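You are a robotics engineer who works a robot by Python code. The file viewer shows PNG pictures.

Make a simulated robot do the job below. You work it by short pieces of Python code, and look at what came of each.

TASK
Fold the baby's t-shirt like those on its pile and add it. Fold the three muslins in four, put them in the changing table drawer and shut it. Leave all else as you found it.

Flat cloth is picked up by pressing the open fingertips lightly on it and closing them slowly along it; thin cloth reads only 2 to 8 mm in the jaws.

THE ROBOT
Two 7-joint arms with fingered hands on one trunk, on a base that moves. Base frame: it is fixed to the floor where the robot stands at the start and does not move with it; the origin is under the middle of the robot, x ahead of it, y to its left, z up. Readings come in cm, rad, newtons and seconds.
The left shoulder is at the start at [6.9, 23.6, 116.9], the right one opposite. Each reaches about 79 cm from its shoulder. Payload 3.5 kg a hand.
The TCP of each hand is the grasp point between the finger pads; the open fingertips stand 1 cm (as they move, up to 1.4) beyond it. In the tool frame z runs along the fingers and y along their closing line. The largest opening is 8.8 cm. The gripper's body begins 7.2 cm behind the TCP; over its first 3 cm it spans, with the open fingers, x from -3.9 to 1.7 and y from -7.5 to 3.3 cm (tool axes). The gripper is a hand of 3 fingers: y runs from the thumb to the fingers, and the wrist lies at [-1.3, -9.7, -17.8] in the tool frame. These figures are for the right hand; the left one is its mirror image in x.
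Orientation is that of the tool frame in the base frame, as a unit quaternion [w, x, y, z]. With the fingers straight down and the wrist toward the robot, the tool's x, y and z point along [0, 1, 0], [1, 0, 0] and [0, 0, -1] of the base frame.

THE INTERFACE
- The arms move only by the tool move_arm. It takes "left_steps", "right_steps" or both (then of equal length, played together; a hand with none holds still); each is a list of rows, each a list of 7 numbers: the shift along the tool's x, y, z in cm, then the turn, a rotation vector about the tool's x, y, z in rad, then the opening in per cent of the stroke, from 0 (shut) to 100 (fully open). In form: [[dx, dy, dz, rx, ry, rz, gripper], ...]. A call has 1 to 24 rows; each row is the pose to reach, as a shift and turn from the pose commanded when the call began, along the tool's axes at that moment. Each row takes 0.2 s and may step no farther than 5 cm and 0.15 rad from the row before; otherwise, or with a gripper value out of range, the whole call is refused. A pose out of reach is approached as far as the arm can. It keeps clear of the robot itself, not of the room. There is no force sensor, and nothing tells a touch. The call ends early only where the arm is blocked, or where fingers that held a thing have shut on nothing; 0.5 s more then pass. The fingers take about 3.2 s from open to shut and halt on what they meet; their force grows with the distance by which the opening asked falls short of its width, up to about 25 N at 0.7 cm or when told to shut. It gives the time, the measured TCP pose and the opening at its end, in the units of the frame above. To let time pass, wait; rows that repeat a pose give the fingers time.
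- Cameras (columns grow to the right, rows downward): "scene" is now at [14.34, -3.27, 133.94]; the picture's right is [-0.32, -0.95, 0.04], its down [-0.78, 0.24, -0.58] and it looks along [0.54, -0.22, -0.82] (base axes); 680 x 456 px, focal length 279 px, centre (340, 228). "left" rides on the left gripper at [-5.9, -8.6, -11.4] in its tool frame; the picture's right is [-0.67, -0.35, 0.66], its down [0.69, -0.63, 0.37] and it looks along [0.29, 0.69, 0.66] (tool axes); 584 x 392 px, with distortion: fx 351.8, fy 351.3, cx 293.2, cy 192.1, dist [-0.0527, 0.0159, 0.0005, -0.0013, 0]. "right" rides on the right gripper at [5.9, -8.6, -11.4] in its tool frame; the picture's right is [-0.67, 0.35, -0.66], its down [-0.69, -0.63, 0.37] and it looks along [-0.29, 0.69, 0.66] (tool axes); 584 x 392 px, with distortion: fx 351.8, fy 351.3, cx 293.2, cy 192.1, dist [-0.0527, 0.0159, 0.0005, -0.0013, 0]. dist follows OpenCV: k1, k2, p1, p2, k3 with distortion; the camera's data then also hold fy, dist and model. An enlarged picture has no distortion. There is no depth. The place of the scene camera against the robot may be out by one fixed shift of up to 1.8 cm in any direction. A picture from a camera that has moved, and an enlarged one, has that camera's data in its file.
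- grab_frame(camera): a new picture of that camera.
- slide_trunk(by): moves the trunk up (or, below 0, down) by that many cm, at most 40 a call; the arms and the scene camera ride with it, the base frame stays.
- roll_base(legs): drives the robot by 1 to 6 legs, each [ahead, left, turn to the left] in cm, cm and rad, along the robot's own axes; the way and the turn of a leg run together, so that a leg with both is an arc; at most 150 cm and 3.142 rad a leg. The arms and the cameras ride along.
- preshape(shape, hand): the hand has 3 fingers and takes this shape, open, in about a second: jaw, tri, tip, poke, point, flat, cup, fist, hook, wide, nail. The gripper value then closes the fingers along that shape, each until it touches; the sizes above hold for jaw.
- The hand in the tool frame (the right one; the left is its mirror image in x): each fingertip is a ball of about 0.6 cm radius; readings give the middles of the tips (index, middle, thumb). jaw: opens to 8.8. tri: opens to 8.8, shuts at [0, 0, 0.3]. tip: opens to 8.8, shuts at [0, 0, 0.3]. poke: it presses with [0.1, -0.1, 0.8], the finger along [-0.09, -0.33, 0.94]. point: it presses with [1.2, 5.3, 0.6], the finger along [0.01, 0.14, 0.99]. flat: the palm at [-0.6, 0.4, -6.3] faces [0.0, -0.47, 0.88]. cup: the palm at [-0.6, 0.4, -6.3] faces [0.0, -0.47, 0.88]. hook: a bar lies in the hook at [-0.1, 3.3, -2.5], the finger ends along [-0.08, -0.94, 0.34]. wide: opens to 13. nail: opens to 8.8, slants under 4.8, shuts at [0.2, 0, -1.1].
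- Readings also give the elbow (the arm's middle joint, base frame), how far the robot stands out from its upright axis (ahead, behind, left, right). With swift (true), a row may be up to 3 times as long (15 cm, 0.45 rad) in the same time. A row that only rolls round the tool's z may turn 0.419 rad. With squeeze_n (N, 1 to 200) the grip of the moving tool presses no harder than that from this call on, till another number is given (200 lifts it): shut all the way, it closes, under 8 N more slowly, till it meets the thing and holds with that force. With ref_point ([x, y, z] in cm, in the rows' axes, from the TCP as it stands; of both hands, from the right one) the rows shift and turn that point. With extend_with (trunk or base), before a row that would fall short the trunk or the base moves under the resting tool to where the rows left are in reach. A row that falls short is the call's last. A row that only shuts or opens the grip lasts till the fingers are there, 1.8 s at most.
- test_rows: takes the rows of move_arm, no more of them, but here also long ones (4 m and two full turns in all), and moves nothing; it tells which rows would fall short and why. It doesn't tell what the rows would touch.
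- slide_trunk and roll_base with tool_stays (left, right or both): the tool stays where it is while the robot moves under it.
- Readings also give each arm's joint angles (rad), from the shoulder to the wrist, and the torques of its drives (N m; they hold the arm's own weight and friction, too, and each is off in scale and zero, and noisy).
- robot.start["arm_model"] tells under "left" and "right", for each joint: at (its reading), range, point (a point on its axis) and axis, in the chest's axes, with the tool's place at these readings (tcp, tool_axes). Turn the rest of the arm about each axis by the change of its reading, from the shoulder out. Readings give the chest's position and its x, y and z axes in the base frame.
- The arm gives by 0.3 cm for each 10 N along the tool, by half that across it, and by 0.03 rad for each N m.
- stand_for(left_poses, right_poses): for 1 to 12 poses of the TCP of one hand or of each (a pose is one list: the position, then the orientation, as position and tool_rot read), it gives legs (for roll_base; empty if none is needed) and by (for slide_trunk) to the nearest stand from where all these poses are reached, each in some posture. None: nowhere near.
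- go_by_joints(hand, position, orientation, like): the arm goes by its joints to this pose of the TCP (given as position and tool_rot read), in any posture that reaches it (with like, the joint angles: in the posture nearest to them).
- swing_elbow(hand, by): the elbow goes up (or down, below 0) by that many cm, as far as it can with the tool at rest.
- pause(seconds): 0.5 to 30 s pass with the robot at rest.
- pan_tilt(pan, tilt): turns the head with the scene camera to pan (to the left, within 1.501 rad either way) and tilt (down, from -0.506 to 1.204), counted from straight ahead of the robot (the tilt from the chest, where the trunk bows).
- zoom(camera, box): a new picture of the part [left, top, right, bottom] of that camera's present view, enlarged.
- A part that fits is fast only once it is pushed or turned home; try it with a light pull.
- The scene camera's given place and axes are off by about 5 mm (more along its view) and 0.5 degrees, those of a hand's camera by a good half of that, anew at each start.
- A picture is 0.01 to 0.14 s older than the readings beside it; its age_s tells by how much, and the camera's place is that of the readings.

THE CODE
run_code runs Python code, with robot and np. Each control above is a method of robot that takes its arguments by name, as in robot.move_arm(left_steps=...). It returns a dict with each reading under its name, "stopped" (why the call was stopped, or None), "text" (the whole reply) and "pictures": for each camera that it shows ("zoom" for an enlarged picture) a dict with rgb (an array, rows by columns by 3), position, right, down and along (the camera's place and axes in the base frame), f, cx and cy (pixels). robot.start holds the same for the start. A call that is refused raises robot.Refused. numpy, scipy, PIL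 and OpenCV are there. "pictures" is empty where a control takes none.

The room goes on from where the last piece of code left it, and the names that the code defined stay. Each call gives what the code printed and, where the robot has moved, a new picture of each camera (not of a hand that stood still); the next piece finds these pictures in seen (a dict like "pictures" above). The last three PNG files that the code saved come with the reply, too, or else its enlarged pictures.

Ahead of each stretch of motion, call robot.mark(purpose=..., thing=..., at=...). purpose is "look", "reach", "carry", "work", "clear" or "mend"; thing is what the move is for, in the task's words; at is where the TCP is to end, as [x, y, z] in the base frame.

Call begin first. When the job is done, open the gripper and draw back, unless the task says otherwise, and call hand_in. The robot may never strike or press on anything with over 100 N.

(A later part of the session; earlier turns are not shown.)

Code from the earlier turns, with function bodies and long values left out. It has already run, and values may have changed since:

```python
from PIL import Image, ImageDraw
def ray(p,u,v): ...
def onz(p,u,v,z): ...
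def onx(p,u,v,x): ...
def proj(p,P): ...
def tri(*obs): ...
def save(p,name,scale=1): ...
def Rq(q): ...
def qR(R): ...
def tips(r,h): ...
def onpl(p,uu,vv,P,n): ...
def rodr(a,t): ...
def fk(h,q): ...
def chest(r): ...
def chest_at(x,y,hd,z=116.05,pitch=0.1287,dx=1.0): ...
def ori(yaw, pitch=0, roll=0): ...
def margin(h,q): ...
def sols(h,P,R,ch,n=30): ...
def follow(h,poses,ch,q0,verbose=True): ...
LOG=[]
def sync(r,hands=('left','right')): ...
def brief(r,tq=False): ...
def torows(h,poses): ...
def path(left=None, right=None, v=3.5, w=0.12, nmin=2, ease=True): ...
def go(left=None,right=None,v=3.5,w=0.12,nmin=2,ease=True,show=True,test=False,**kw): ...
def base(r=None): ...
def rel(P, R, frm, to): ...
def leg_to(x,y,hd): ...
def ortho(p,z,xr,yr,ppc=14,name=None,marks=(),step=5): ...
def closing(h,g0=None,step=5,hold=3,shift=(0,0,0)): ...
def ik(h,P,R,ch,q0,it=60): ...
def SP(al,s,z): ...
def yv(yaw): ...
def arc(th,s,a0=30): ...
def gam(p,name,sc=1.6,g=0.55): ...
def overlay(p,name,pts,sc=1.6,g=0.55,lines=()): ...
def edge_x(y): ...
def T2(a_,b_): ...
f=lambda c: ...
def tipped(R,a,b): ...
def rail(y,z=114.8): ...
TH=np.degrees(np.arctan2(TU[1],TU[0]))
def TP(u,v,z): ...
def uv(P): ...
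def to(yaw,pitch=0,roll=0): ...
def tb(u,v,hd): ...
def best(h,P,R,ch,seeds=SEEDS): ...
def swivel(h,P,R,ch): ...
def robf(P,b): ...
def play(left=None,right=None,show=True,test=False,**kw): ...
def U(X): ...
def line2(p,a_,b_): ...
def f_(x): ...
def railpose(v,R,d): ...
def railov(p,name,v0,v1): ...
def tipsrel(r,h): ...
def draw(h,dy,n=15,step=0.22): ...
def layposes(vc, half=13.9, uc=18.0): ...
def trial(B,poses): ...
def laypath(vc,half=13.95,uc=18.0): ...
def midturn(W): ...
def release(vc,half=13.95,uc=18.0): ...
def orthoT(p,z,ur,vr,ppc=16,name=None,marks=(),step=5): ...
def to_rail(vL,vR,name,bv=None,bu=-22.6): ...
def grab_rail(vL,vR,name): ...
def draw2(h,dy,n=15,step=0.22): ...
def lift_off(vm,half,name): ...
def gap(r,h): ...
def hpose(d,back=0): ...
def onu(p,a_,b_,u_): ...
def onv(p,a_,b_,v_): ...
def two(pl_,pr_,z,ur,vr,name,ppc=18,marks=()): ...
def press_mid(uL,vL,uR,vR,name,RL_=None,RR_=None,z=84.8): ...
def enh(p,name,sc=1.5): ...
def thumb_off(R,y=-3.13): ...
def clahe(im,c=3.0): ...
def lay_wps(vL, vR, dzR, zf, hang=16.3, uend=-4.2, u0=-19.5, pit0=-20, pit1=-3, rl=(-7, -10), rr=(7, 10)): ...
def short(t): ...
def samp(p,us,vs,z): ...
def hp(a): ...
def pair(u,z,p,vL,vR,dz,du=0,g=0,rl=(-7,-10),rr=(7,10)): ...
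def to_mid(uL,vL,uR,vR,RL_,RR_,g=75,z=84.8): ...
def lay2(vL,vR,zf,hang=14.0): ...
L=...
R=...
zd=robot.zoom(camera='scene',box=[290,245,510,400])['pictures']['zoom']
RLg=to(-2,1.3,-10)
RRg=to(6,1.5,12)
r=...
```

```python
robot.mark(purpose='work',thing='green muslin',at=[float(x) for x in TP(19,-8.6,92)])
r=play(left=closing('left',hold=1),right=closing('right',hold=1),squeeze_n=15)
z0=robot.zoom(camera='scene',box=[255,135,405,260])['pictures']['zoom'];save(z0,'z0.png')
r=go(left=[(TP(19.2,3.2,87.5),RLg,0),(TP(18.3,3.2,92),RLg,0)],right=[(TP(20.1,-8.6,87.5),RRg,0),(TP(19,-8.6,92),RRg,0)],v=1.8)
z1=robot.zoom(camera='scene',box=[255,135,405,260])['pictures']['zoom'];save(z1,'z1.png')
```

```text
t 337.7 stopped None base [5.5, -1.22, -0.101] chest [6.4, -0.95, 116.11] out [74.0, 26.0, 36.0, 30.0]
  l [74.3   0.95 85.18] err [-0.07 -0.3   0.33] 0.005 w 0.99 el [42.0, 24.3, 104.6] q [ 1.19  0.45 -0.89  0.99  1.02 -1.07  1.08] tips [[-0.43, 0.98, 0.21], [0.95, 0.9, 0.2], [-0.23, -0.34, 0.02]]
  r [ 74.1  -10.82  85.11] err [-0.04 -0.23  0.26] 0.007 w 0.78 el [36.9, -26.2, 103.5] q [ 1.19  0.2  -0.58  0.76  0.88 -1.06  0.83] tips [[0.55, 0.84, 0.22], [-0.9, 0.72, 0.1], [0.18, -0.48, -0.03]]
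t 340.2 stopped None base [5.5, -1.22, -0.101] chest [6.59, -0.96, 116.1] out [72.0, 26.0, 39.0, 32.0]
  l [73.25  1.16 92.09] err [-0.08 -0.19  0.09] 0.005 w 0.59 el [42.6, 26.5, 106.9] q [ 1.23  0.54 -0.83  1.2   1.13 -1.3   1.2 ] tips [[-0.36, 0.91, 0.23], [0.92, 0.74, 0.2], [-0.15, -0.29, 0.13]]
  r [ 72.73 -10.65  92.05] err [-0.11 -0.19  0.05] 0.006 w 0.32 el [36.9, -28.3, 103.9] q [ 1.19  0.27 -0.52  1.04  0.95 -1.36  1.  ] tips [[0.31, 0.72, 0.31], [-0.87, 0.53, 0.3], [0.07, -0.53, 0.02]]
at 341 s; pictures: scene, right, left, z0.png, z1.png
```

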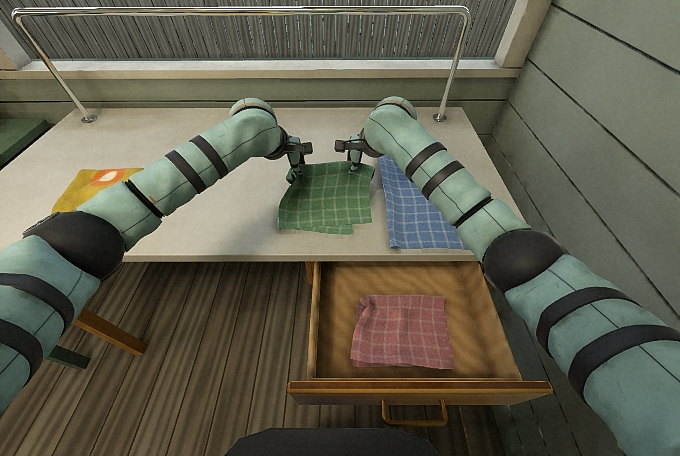

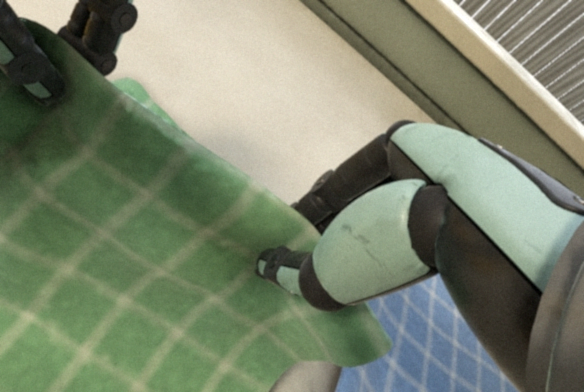

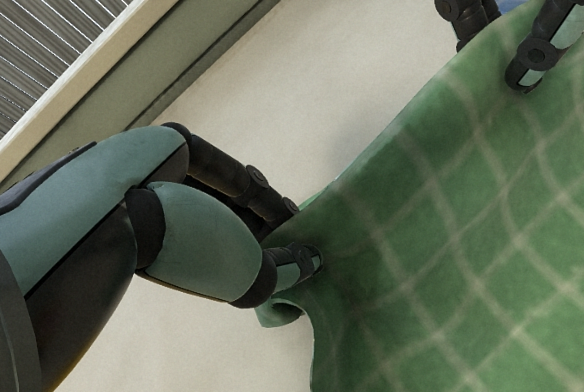

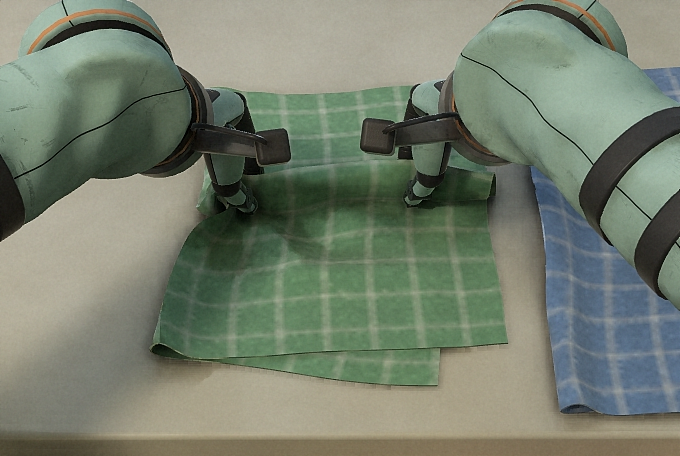

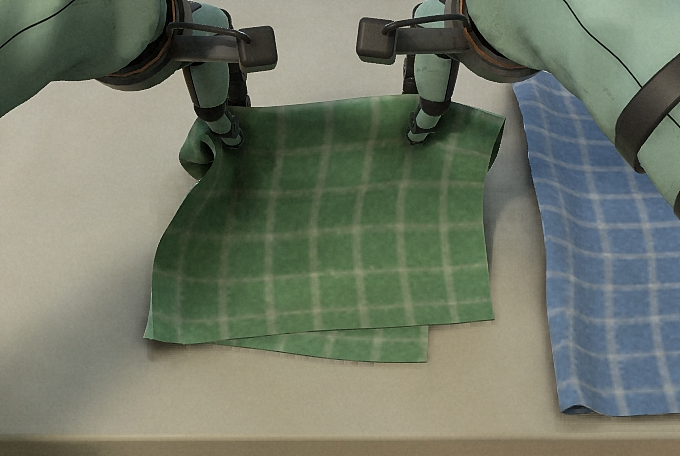

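```python
for nm,p,px in [('z0 low near right',z0,(438,385)),('z0 top near right',z0,(508,343)),('z0 near left',z0,(152,348)),('z1 low near right',z1,(427,362)),('z1 top near right',z1,(494,320)),('z1 near left',z1,(145,338))]:
    print(nm,U(onz(p,*px,84.3)))
zl=robot.zoom(camera='left',box=[170,150,430,392])['pictures']['zoom'];save(zl,'zl.png',1.4)
zr=robot.zoom(camera='right',box=[0,0,300,240])['pictures']['zoom'];save(zr,'zr.png',1.4)
zs=robot.zoom(camera='scene',box=[268,150,338,240])['pictures']['zoom'];save(np.array(clahe(Image.fromarray(zs['rgb']),2)),'zs.png',1.4)
```

```text
z0 low near right [ 4.28 -9.57 84.3 ]
z0 top near right [  7.65 -14.17  84.3 ]
z0 near left [ 7.22  8.55 84.3 ]
z1 low near right [ 6.15 -8.94 84.3 ]
z1 top near right [  9.63 -13.41  84.3 ]
z1 near left [ 8.1   9.07 84.3 ]
at 341 s; pictures: zl.png, zr.png, zs.png
```

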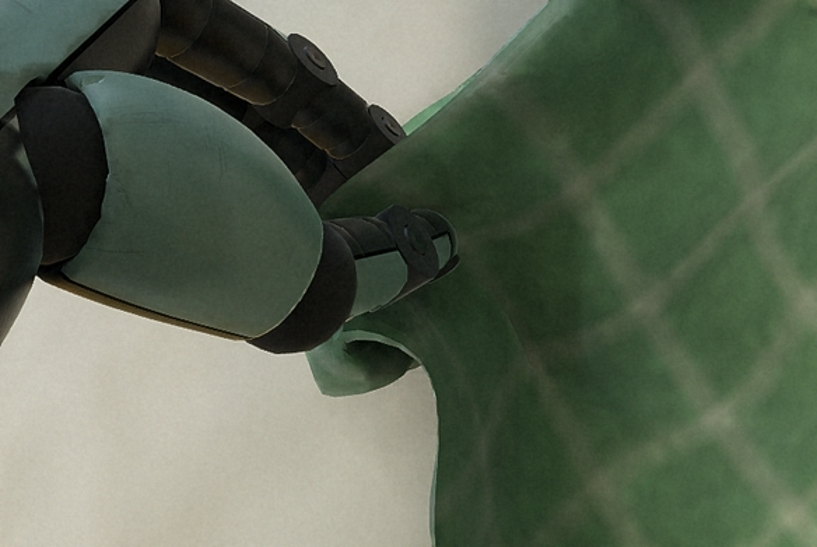

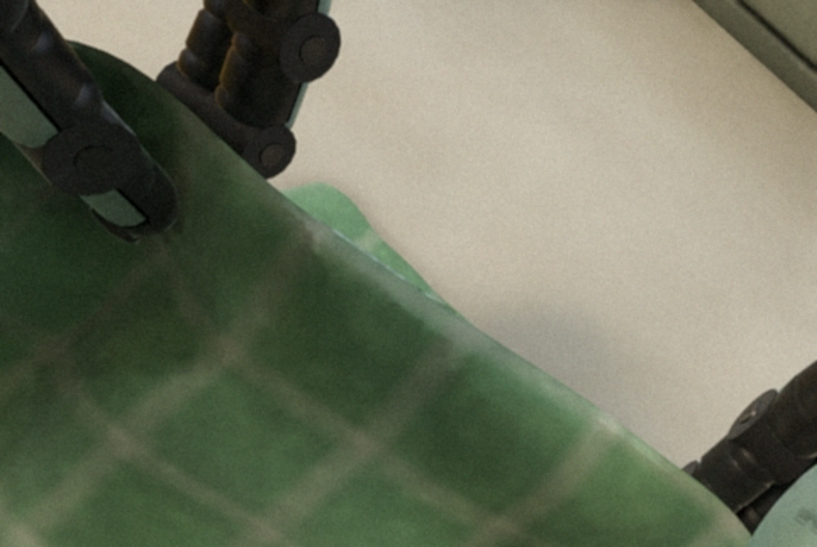

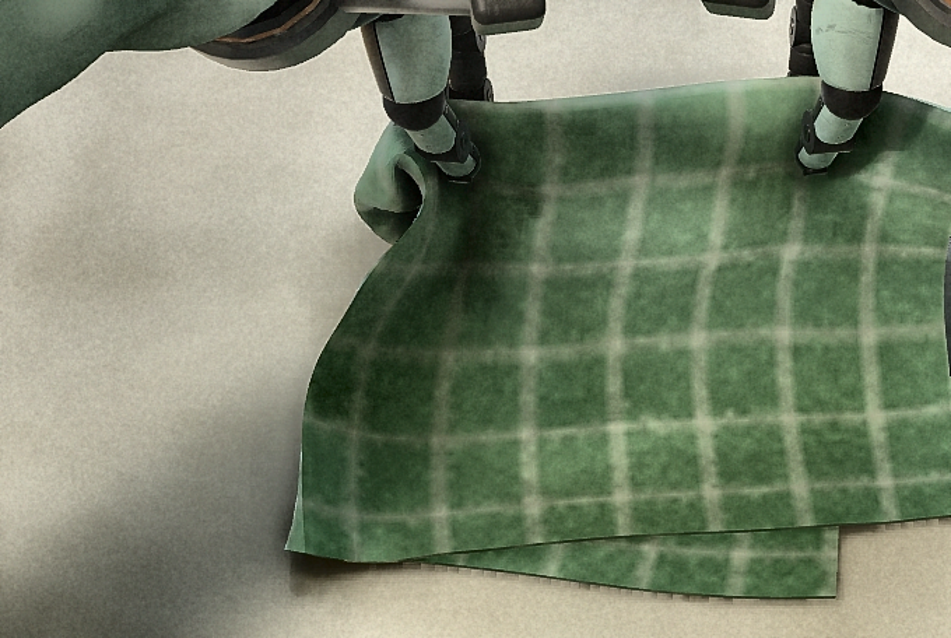

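```python
robot.mark(purpose='mend',thing='green muslin',at=[float(x) for x in TP(19,-5.3,92)])
r=go(left=[(TP(18.7,6.5,92),RLg,0)],right=[(TP(18.9,-5.3,92),RRg,0)],v=1.0)
z1=robot.zoom(camera='scene',box=[250,135,400,260])['pictures']['zoom'];save(z1,'z1.png',1.3)
```

```text
t 341.9 stopped None base [5.5, -1.22, -0.101] chest [6.59, -0.92, 116.1] out [72.0, 26.0, 41.0, 30.0]
  l [74.    4.45 92.09] err [-0.06 -0.15  0.09] 0.005 w 0.61 el [42.2, 28.5, 106.9] q [ 1.2   0.6  -0.81  1.21  1.16 -1.28  1.13] tips [[-0.36, 0.91, 0.23], [0.92, 0.74, 0.2], [-0.15, -0.29, 0.13]]
  r [72.99 -7.27 92.04] err [-0.09 -0.11  0.04] 0.005 w 0.32 el [37.5, -25.8, 104.7] q [ 1.24  0.2  -0.54  0.96  0.9  -1.33  1.03] tips [[0.31, 0.72, 0.31], [-0.87, 0.53, 0.3], [0.07, -0.53, 0.02]]
at 342 s; pictures: scene, right, left, z1.png
```

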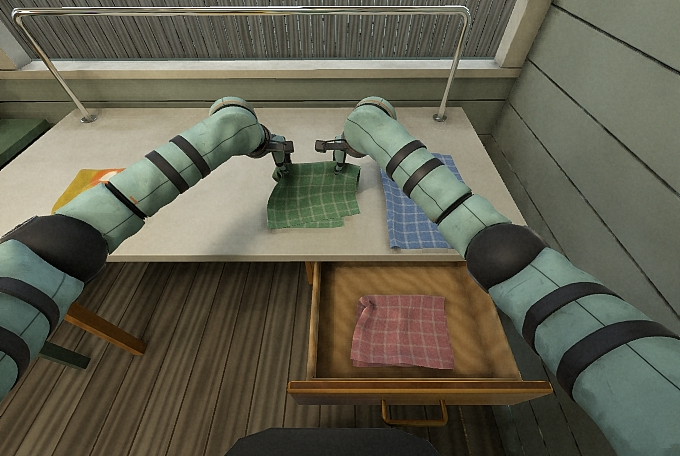

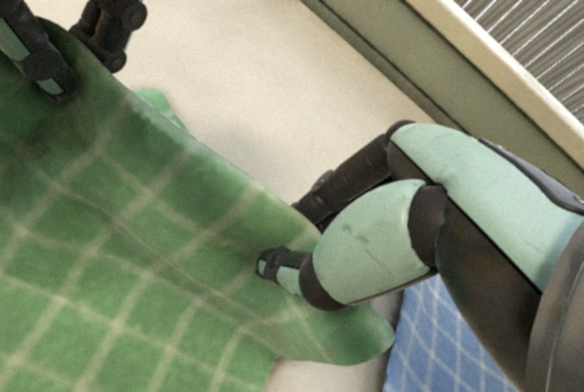

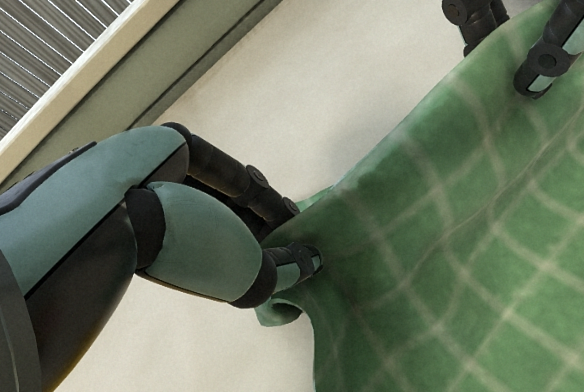

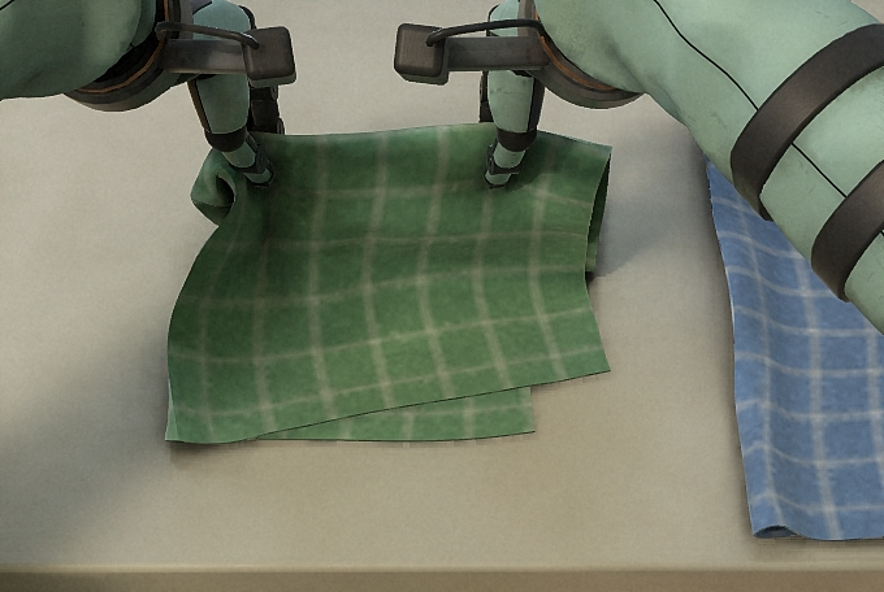

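```python
for nm,px in [('low near right',(536,432)),('top near right',(610,372)),('near left',(166,440)),('right foot far',(594,272))]:
    print(nm,U(onz(z1,px[0]/1.3,px[1]/1.3,84.3)))
print([ (x['t'],x['left_grip_width'],x['right_grip_width']) for x in LOG if 0.1<x['left_grip_width']<1.5 or 0.1<x['right_grip_width']<1.5][:80])
```

```text
low near right [ 8.58 -6.87 84.3 ]
top near right [ 12.61 -10.73  84.3 ]
near left [ 8.05 11.37 84.3 ]
right foot far [ 20.07 -10.19  84.3 ]
[(18.3, 0.84, 0.51), (22.5, 0.78, 0.4), (27.8, 0.78, 0.4), (34.5, 0.78, 0.4), (37.8, 0.78, 0.4), (50.1, 0.63, 0.59), (53.2, 0.42, 0.46), (64.7, 0.87, 0.7), (68.2, 0.27, 0.08), (70.1, 0.27, 0.1), (111.9, 0.76, 0.99), (114.7, 0.59, 0.78), (121.6, 0.57, 0.72), (141.5, 0.46, 1.01), (180.5, 1.03, 1.18), (185.1, 0.74, 0.63), (190.0, 0.23, 0.3), (199.7, 0.23, 0.3), (204.5, 0.25, 0.32), (220.4, 0.95, 1.39), (224.0, 0.8, 0.86), (230.6, 0.51, 0.59), (239.3, 0.51, 0.59), (243.8, 0.51, 0.59), (278.2, 0.95, 0.99), (281.1, 0.67, 0.51), (282.1, 0.67, 0.51), (285.2, 0.67, 4.69), (287.1, 0.67, 4.65), (288.4, 0.67, 4.71), (289.5, 0.67, 4.96), (291.0, 0.67, 4.71), (292.5, 0.67, 4.92), (294.6, 0.67, 3.63), (297.1, 0.67, 1.08), (299.0, 0.67, 1.03), (300.8, 0.67, 1.03), (311.0, 0.65, 1.03), (313.3, 0.65, 1.03), (317.7, 0.65, 1.03), (321.8, 0.65, 1.03), (337.7, 0.99, 0.78), (340.2, 0.59, 0.32), (341.9, 0.61, 0.32)]
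at 342 s; pictures: none, as the robot has not moved
```

```python
robot.mark(purpose='mend',thing='green muslin',at=[float(x) for x in TP(23,-5.3,87)])
Ra=to(-2,10,-10);Rb=to(6,14,12)
r=go(left=[(TP(21,6.5,89.5),to(-2,6,-10),0),(TP(22.3,6.5,86.8),Ra,0)],right=[(TP(21.5,-5.3,89.6),to(6,8,12),0),(TP(23.6,-5.3,86.9),Rb,0)],v=1.8,show=False)
r=go(left=[(TP(23.2,6.5,86.9),to(-2,13,-10),22),(TP(23.2,6.5,88.5),to(-2,14,-10),36),(TP(20,6.8,91.5),to(-2,10,-10),40)],right=[(TP(24.4,-5.3,87),to(6,17,12),22),(TP(24.4,-5.3,88.6),to(6,18,12),36),(TP(21,-5.3,91.5),to(6,12,12),40)],v=2.0)
z1=robot.zoom(camera='scene',box=[245,135,395,260])['pictures']['zoom'];save(z1,'z1.png',1.3)
```

```text
t 345.7 stopped None base [5.5, -1.22, -0.101] chest [6.6, -0.94, 116.09] out [75.0, 26.0, 42.0, 31.0]
  l [75.27  4.62 91.56] err [-0.11 -0.15  0.06] 0.005 w 3.42 el [41.4, 29.6, 105.5] q [ 1.14  0.62 -0.82  1.26  0.96 -1.11  1.15] tips [[-0.53, 2.28, 0.23], [0.9, 2.46, 0.23], [-0.04, -2.4, 0.27]]
  r [75.08 -7.62 91.51] err [-0.08 -0.25  0.01] 0.005 w 3.38 el [36.8, -26.8, 103.4] q [ 1.19  0.23 -0.61  1.    0.71 -1.09  1.02] tips [[0.47, 2.45, 0.46], [-1.06, 2.47, 0.27], [-0.08, -2.45, 0.3]]
at 346 s; pictures: scene, right, left, z1.png
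```

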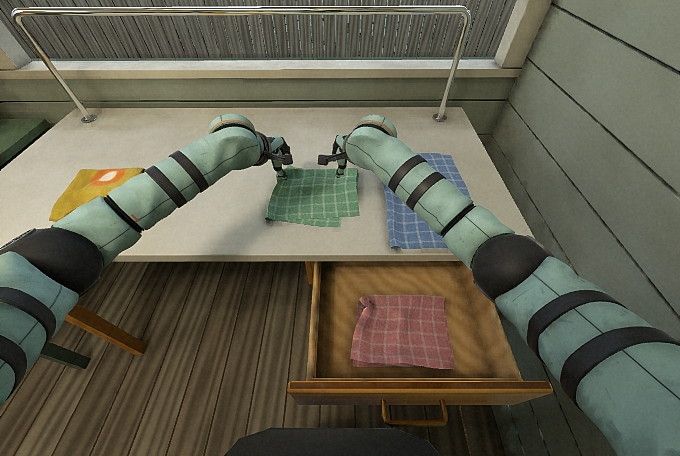

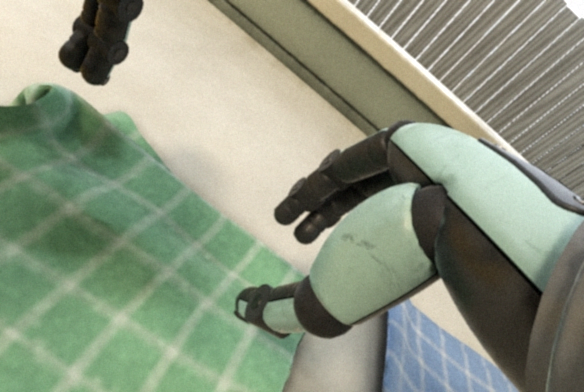

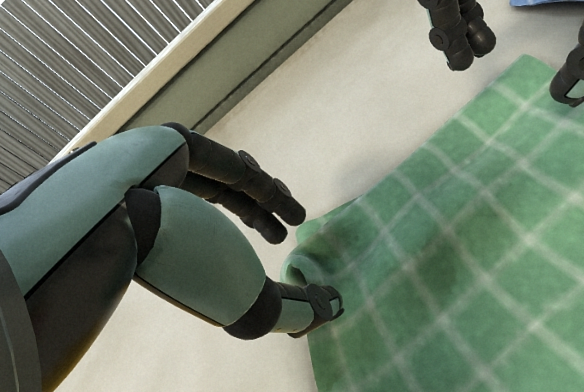

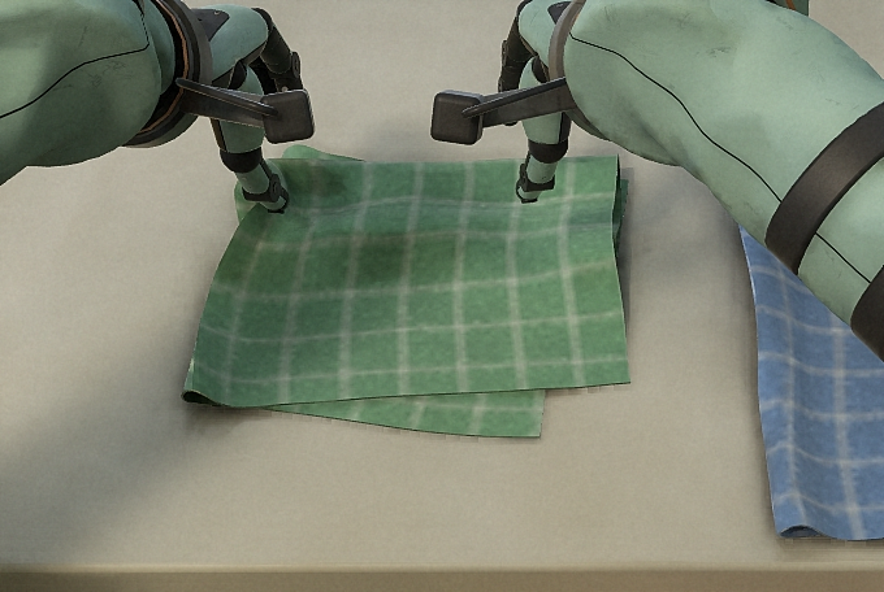

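```python
clahe(orthoT(z1,84.4,(-1,35),(-15,15),ppc=22),2).save('og.png')
zl=robot.zoom(camera='left',box=[260,30,584,300])['pictures']['zoom'];save(zl,'zl.png',1.4)
```

```text
at 346 s; pictures: og.png, zl.png
```

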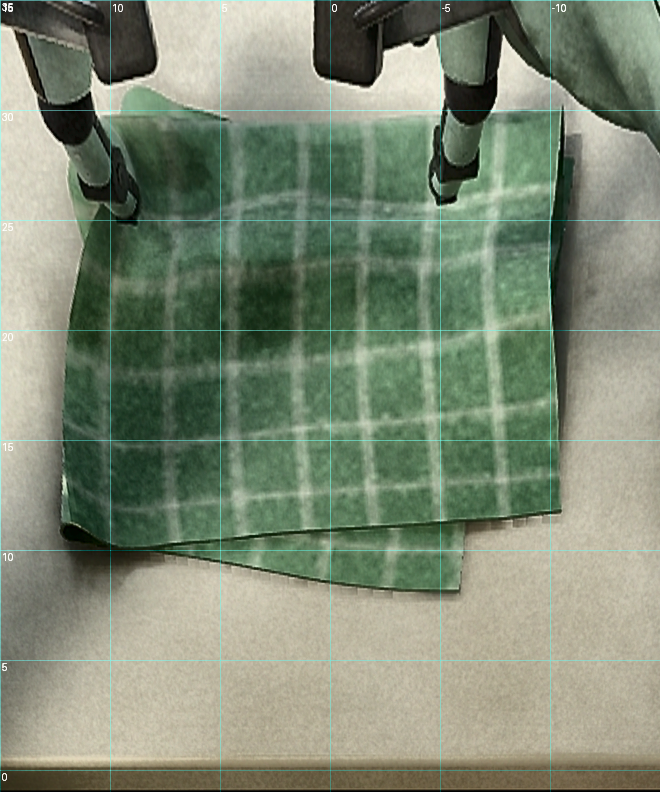

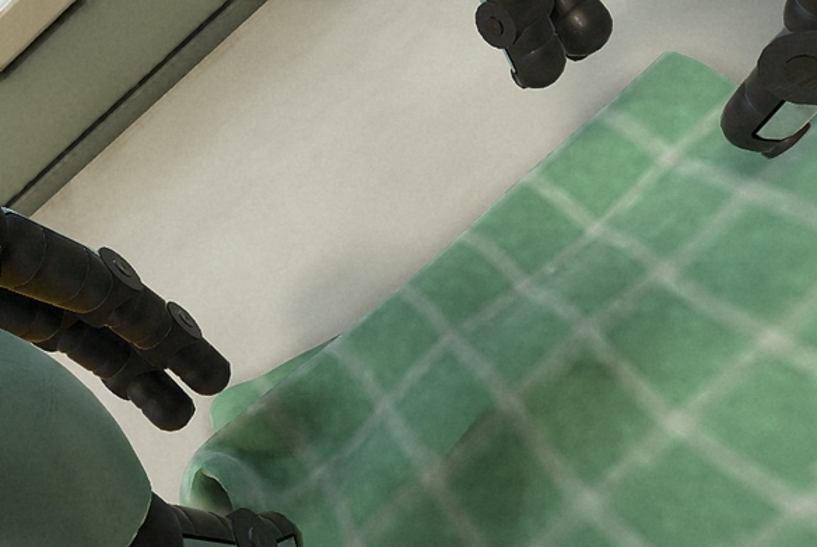

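```python
robot.mark(purpose='mend',thing='green muslin',at=[float(x) for x in TP(-1.2,-3.6,84.95)])
RLd=to(-2,0.5,-10);RRd=to(4,1,10)
r=go(left=[(TP(15.2,8.3,89.3),to(-2,3,-10),35),(TP(13.7,8.6,86.2),RLd,35),(TP(13.7,8.6,84.95),RLd,35)],right=[(TP(16.2,-3.9,89.3),to(5,4,11),35),(TP(14.8,-3.6,86.2),RRd,35),(TP(14.8,-3.6,84.95),RRd,35)],v=2.2,show=False)
brief(r,True)
r=go(left=[(TP(4.6,8.6,84.95),RLd,35)],right=[(TP(4.8,-3.6,84.95),RRd,35)],v=1.5)
z1=robot.zoom(camera='scene',box=[245,150,395,275])['pictures']['zoom'];save(z1,'z1.png',1.3)
```

```text
t 347.4 stopped None base [5.51, -1.22, -0.101] chest [6.39, -0.91, 116.12] out [69.0, 26.0, 44.0, 30.0]
  l [69.09  7.08 85.27] err [-0.2  -0.11  0.32] 0.006 w 3.04 el [39.0, 32.7, 102.8] q [ 1.    0.68 -0.83  1.42  1.04 -1.21  1.21] tips [[-0.53, 2.14, 0.33], [0.95, 2.19, 0.33], [0.0, -2.18, 0.21]]
    tq [12.28, 2.86, 2.52, 1.71, 0.15, -0.21, 0.15]
  r [68.98 -5.23 85.22] err [-0.19 -0.17  0.27] 0.007 w 3.08 el [34.9, -25.5, 100.0] q [ 1.08  0.16 -0.62  1.08  0.73 -1.32  1.17] tips [[0.52, 2.12, 0.3], [-0.86, 2.26, 0.28], [0.01, -2.24, 0.35]]
    tq [12.44, 1.42, 2.81, 2.27, 0.13, -0.25, -0.04]
t 349.4 stopped None base [5.5, -1.22, -0.101] chest [6.35, -0.91, 116.12] out [59.0, 26.0, 49.0, 32.0]
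  l [60.09  7.92 85.23] err [-0.15 -0.18  0.28] 0.007 w 3.19 el [35.3, 37.8, 101.5] q [ 0.84  0.83 -0.84  1.85  0.98 -1.38  1.49] tips [[-0.53, 2.14, 0.33], [0.89, 2.11, 0.22], [-0.04, -2.3, 0.17]]
  r [59.13 -4.27 85.23] err [-0.09 -0.21  0.28] 0.010 w 3.12 el [30.1, -28.8, 94.6] q [ 0.84  0.22 -0.69  1.6   0.72 -1.66  1.44] tips [[0.52, 2.12, 0.3], [-0.92, 2.15, 0.27], [0.05, -2.33, 0.17]]
at 349 s; pictures: scene, right, left, z1.png
```

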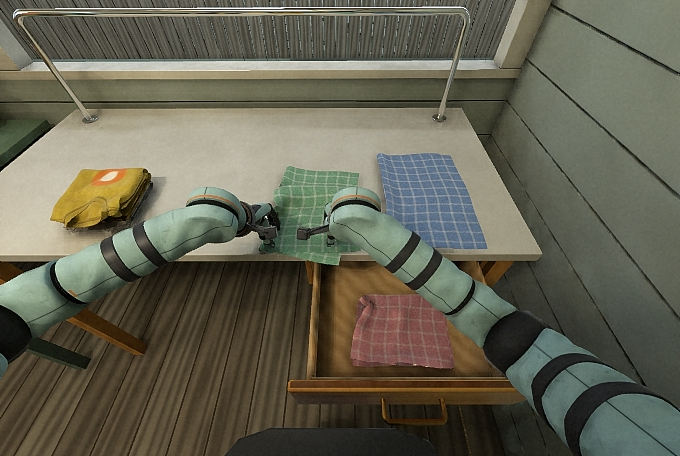

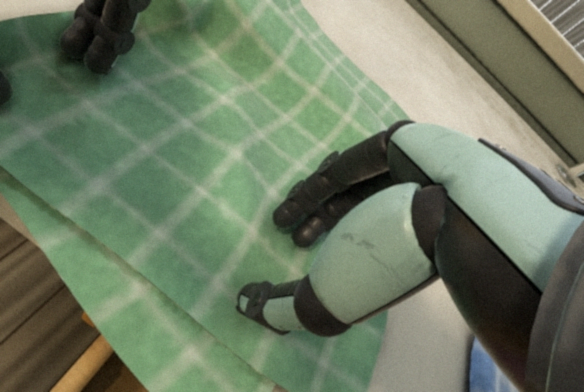

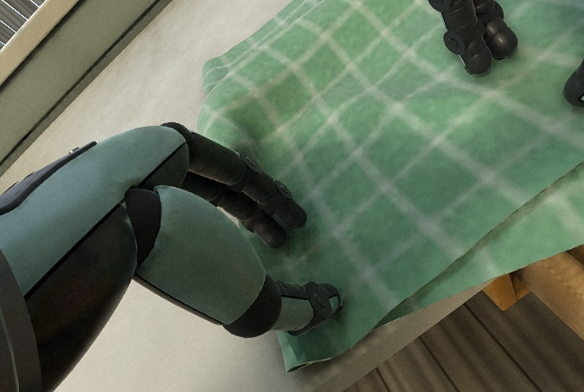

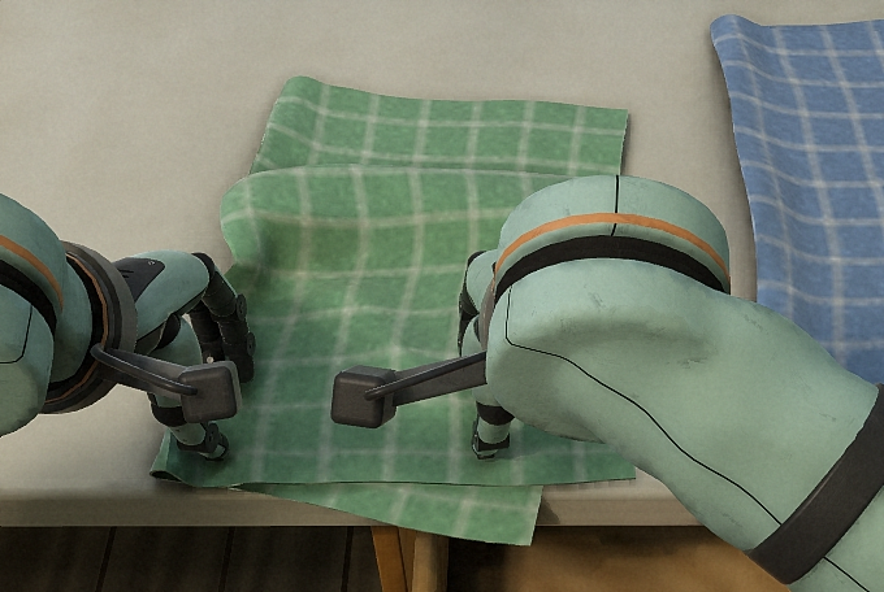

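```python
r=go(left=[(TP(-0.7,8.6,84.95),RLd,35)],right=[(TP(-1.2,-3.6,84.95),RRd,35)],v=1.3)
z1=robot.zoom(camera='scene',box=[245,160,395,285])['pictures']['zoom'];save(z1,'z1.png',1.3)
clahe(orthoT(z1,84.4,(-8,33),(-15,15),ppc=20),2).save('og.png')
```

```text
t 351.2 stopped None base [5.5, -1.22, -0.101] chest [6.37, -0.9, 116.05] out [54.0, 26.0, 51.0, 33.0]
  l [54.91  8.54 85.23] err [-0.05 -0.09  0.28] 0.006 w 3.23 el [33.1, 40.0, 100.8] q [ 0.74  0.89 -0.83  2.06  0.95 -1.48  1.62] tips [[-0.53, 2.14, 0.33], [0.85, 2.26, 0.26], [-0.04, -2.3, 0.17]]
  r [53.19 -3.69 85.21] err [-0.06 -0.23  0.26] 0.010 w 3.27 el [26.9, -29.3, 91.9] q [ 0.71  0.22 -0.72  1.83  0.71 -1.84  1.56] tips [[0.52, 2.12, 0.3], [-0.86, 2.24, 0.31], [0.05, -2.33, 0.17]]
at 352 s; pictures: scene, right, left, z1.png, og.png
```

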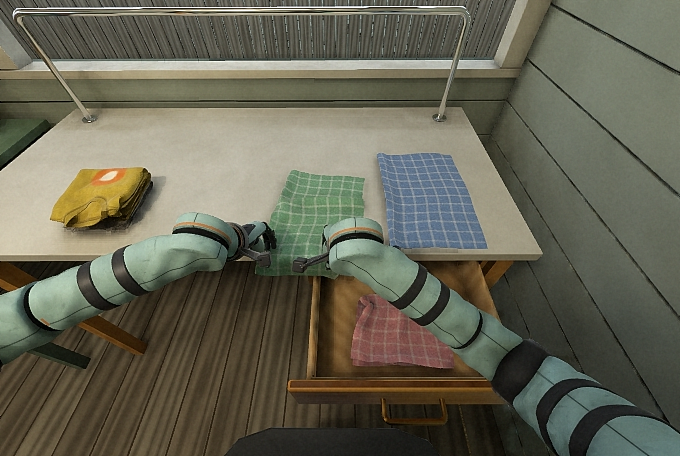

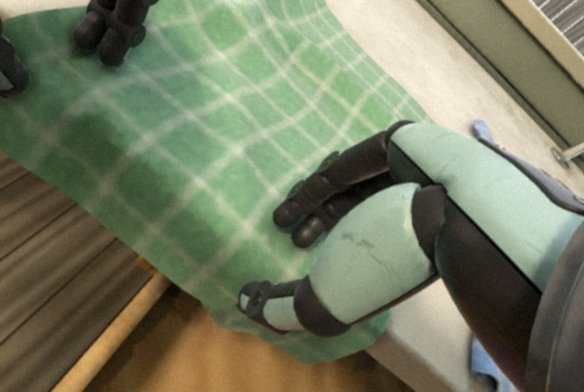

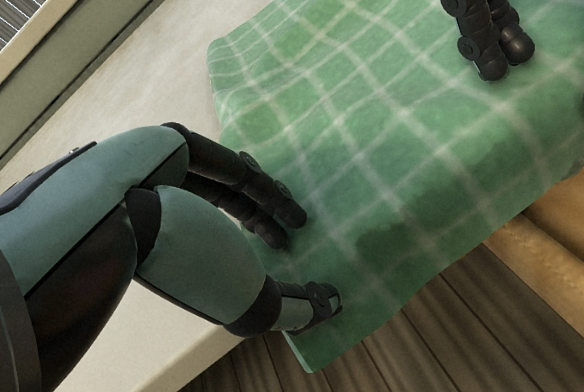

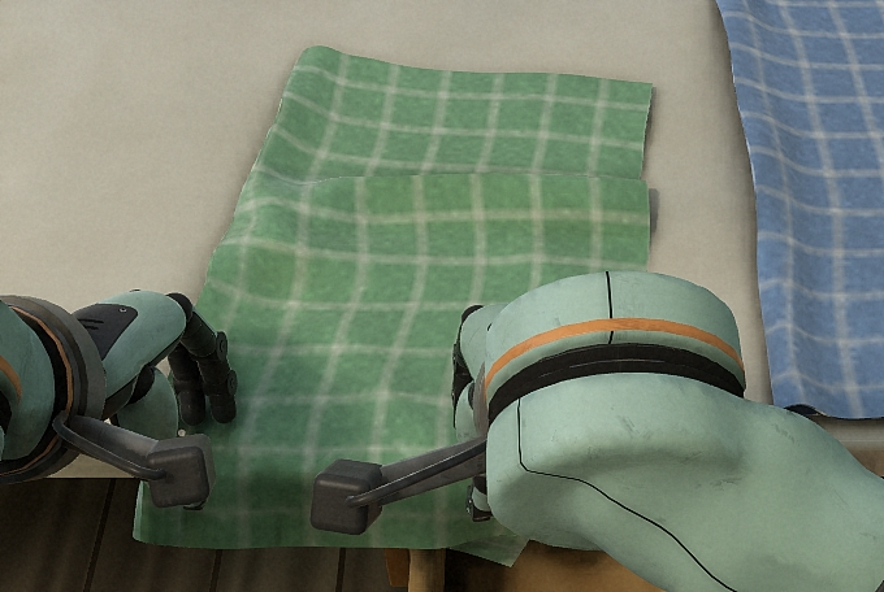

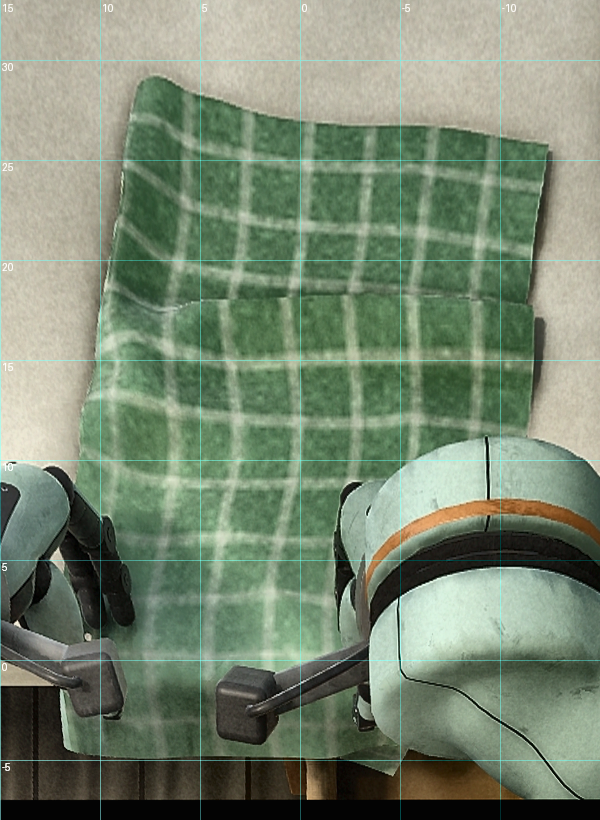

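```python
r=go(right=[(TP(-0.9,-3.8,87),RRd,35),(TP(2.6,-7.8,87.2),RRd,35),(TP(3.3,-8.4,85.9),RRd,35),(TP(3.3,-8.4,84.8),RRd,35)],v=2.0,show=False)
r=go(right=[(TP(-0.2,-8.2,84.8),RRd,35)],v=1.1,show=False)
r=go(left=[(TP(-0.3,8.5,87.3),RLd,38),(TP(6,6.6,89.3),RLd,60),(TP(11.3,5.4,88.3),RLd,75)],right=[(TP(0,-8.4,87.3),RRd,35),(TP(3,-10,90),RRd,38),(TP(7,-11,91),RRd,42)],v=2.6)
z1=robot.zoom(camera='scene',box=[245,160,395,285])['pictures']['zoom'];save(z1,'z1.png',1.3)
clahe(orthoT(z1,84.4,(-8,33),(-15,15),ppc=20),2).save('og.png')
```

```text
t 358.3 stopped None base [5.5, -1.22, -0.101] chest [6.53, -0.96, 116.06] out [67.0, 26.0, 44.0, 36.0]
  l [66.49  4.06 88.41] err [-0.09 -0.18  0.11] 0.002 w 6.44 el [39.5, 32.3, 103.2] q [ 1.02  0.68 -0.82  1.57  1.07 -1.39  1.38] tips [[-0.49, 3.92, 0.31], [0.93, 3.91, 0.3], [0.11, -3.87, 0.19]]
  r [ 60.58 -11.87  91.11] err [-0.08 -0.23  0.11] 0.004 w 3.57 el [30.5, -33.11, 96.2] q [ 0.85  0.36 -0.5   1.73  0.95 -1.81  1.36] tips [[0.47, 2.39, 0.37], [-0.97, 2.37, 0.3], [0.04, -2.51, 0.29]]
at 358 s; pictures: scene, right, left, z1.png, og.png
```

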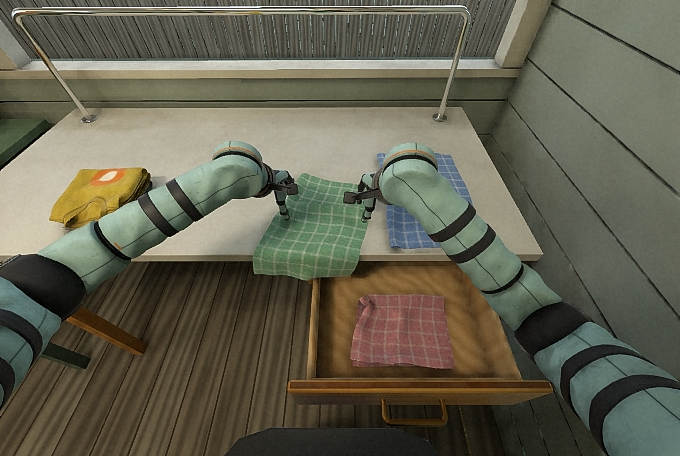

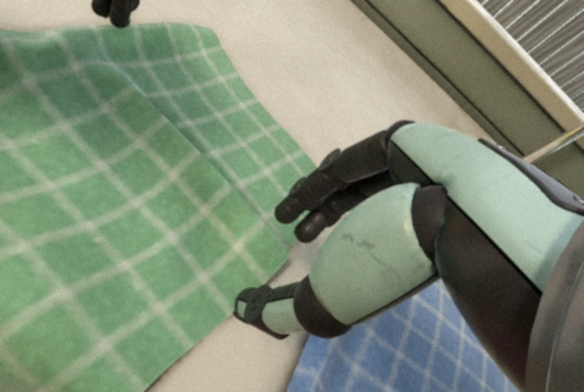

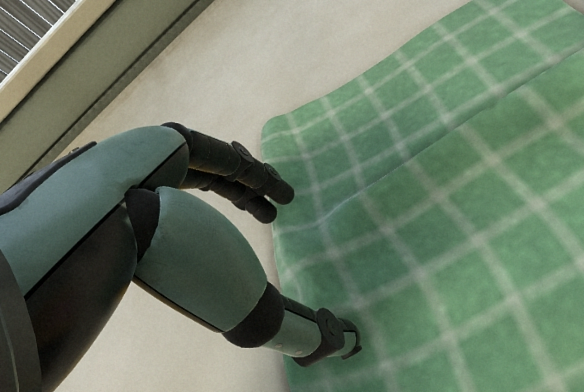

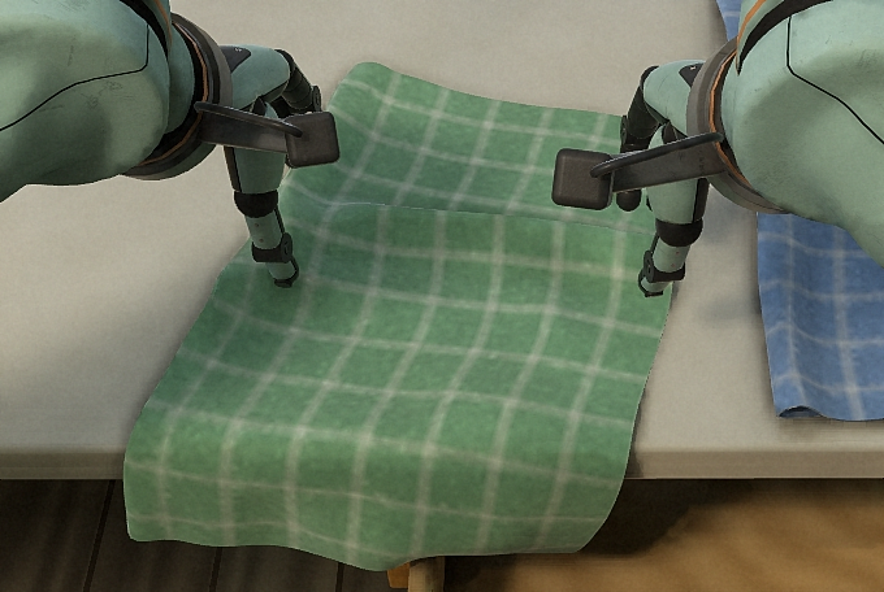

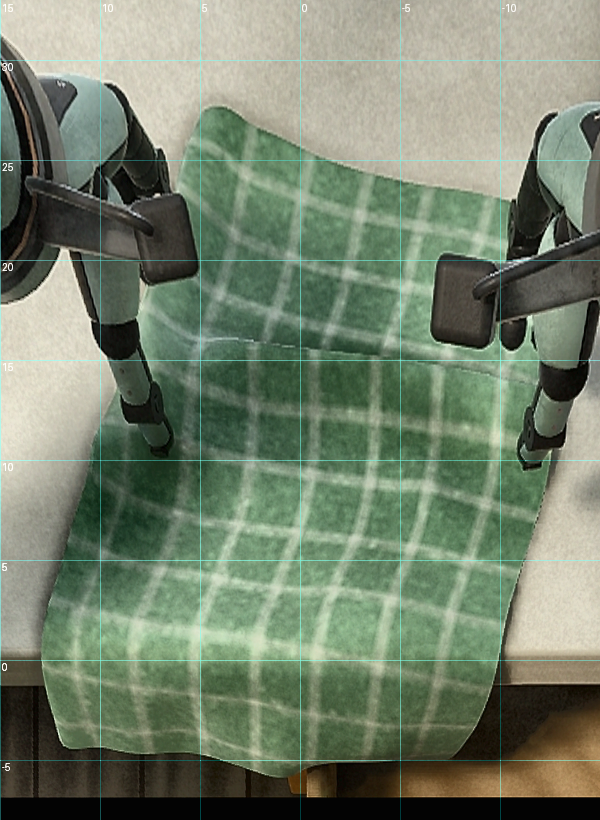

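```python
RLd=to(-8,0.5,-10);Rp=to(0,24,12);Rp2=to(0,30,12)
robot.mark(purpose='mend',thing='green muslin',at=[float(x) for x in TP(28.5,-7.5,85.15)])
plA=path(left=[(TP(8.5,6,88),RLd,72),(TP(6.3,6.2,86.2),RLd,70),(TP(6.3,6.2,84.9),RLd,70)],right=[(TP(15,-9,90.5),to(2,14,11),22),(TP(20.3,-7.5,87),Rp,8),(TP(20.3,-7.5,85.1),Rp,8)],v=2.4)
print(short(robot.test_rows(right_steps=torows('right',[(TP(20.3,-7.5,85.1),Rp,8),(TP(24.5,-8,85.1),Rp,8),(TP(28.8,-7.5,85.15),Rp2,8)]))['text']))
r=play(**plA,show=False);brief(r,True)
r=go(right=[(TP(24.3,-8.0,85.1),Rp,8)],v=1.1)
z1=robot.zoom(camera='scene',box=[245,160,395,285])['pictures']['zoom'];save(z1,'z1.png',1.3)
```

```text
right hand would fall short: row 3 (row 3: the arm is stretched; short by 1.7 cm and 0.035 rad; the last pose is in reach with the trunk moved by -10.0 cm; with extend_with the robot looks for a place from which the rows are in re
t 360.4 stopped None base [5.5, -1.22, -0.101] chest [6.42, -0.91, 116.07] out [72.0, 26.0, 47.0, 32.0]
  l [61.58  5.4  85.19] err [-0.11 -0.14  0.29] 0.009 w 6.12 el [36.7, 35.8, 101.5] q [ 0.89  0.76 -0.85  1.74  1.01 -1.31  1.34] tips [[-0.53, 3.73, 0.27], [0.99, 3.66, 0.21], [-0.02, -3.8, 0.16]]
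    tq [10.91, 3.07, 3.27, 1.92, 0.03, -0.05, 0.15]
  r [74.08 -9.63 85.28] err [-0.17 -0.14  0.18] 0.003 w 0.63 el [33.1, -28.0, 97.7] q [ 0.97  0.22 -0.66  1.09  0.19 -0.86  1.27] tips [[0.44, 0.73, 0.31], [-0.88, 0.85, 0.24], [-0.06, -0.61, 0.23]]
    tq [12.93, 1.7, 3.31, 2.87, 0.09, -0.17, -0.05]
t 362.2 stopped None base [5.5, -1.22, -0.101] chest [6.23, -0.88, 116.07] out [76.0, 26.0, 47.0, 30.0]
  l [61.55  5.42 85.21] err [-0.14 -0.12  0.31] 0.010 w 6.14 el [36.7, 35.7, 101.5] q [ 0.89  0.76 -0.85  1.74  1.01 -1.3   1.34] tips [[-0.53, 3.73, 0.27], [0.99, 3.66, 0.21], [-0.02, -3.8, 0.16]]
  r [ 77.88 -10.41  85.62] err [-0.3  -0.02  0.52] 0.005 w 0.51 el [35.6, -25.8, 101.1] q [ 1.12  0.18 -0.67  0.79  0.23 -0.67  1.2 ] tips [[0.43, 0.88, 0.3], [-0.9, 0.94, 0.35], [0.12, -1.12, 0.32]]
at 363 s; pictures: scene, right, left, z1.png
```

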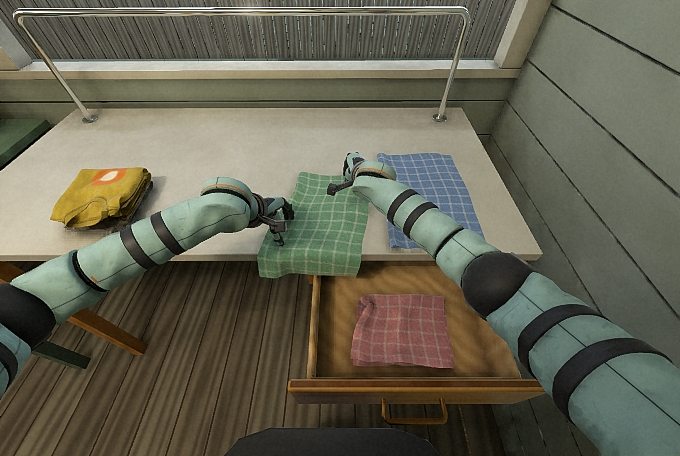

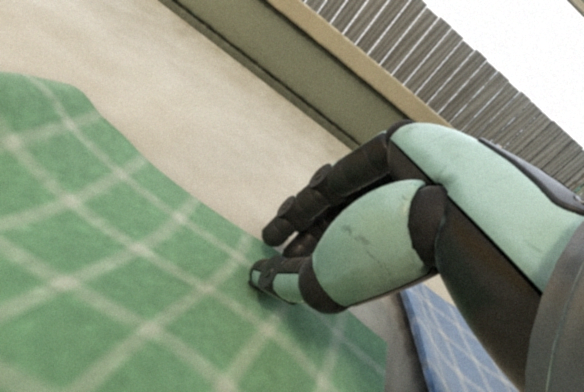

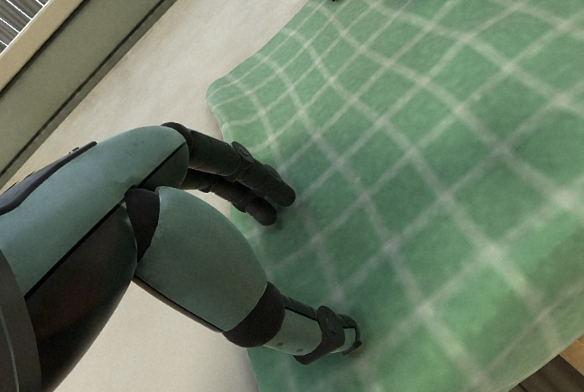

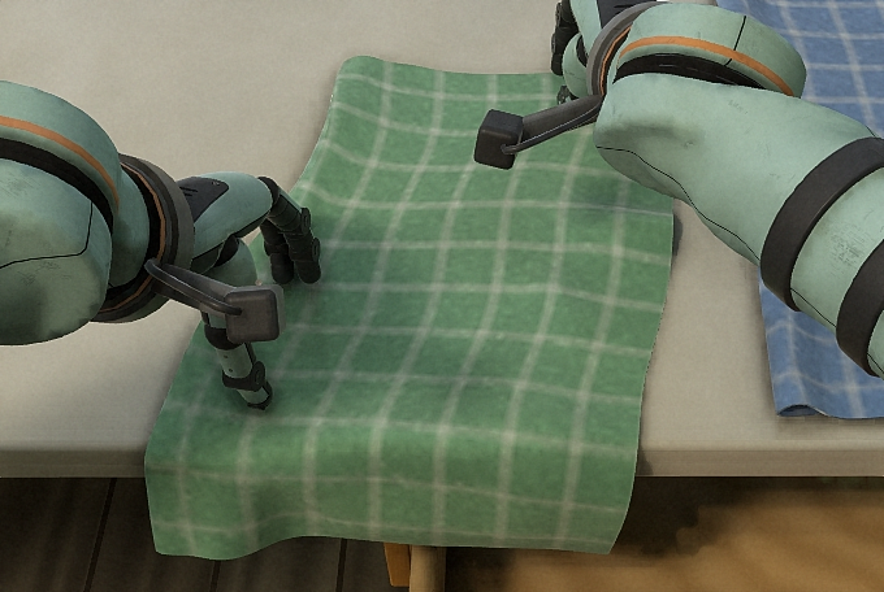

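```python
clahe(orthoT(z1,84.4,(-8,33),(-17,15),ppc=20),2).save('og.png')
two(seen['left'],seen['right'],84.4,(0,30),(-17,13),'o.png',ppc=18)
```

```text
at 363 s; pictures: og.png, o.png
```

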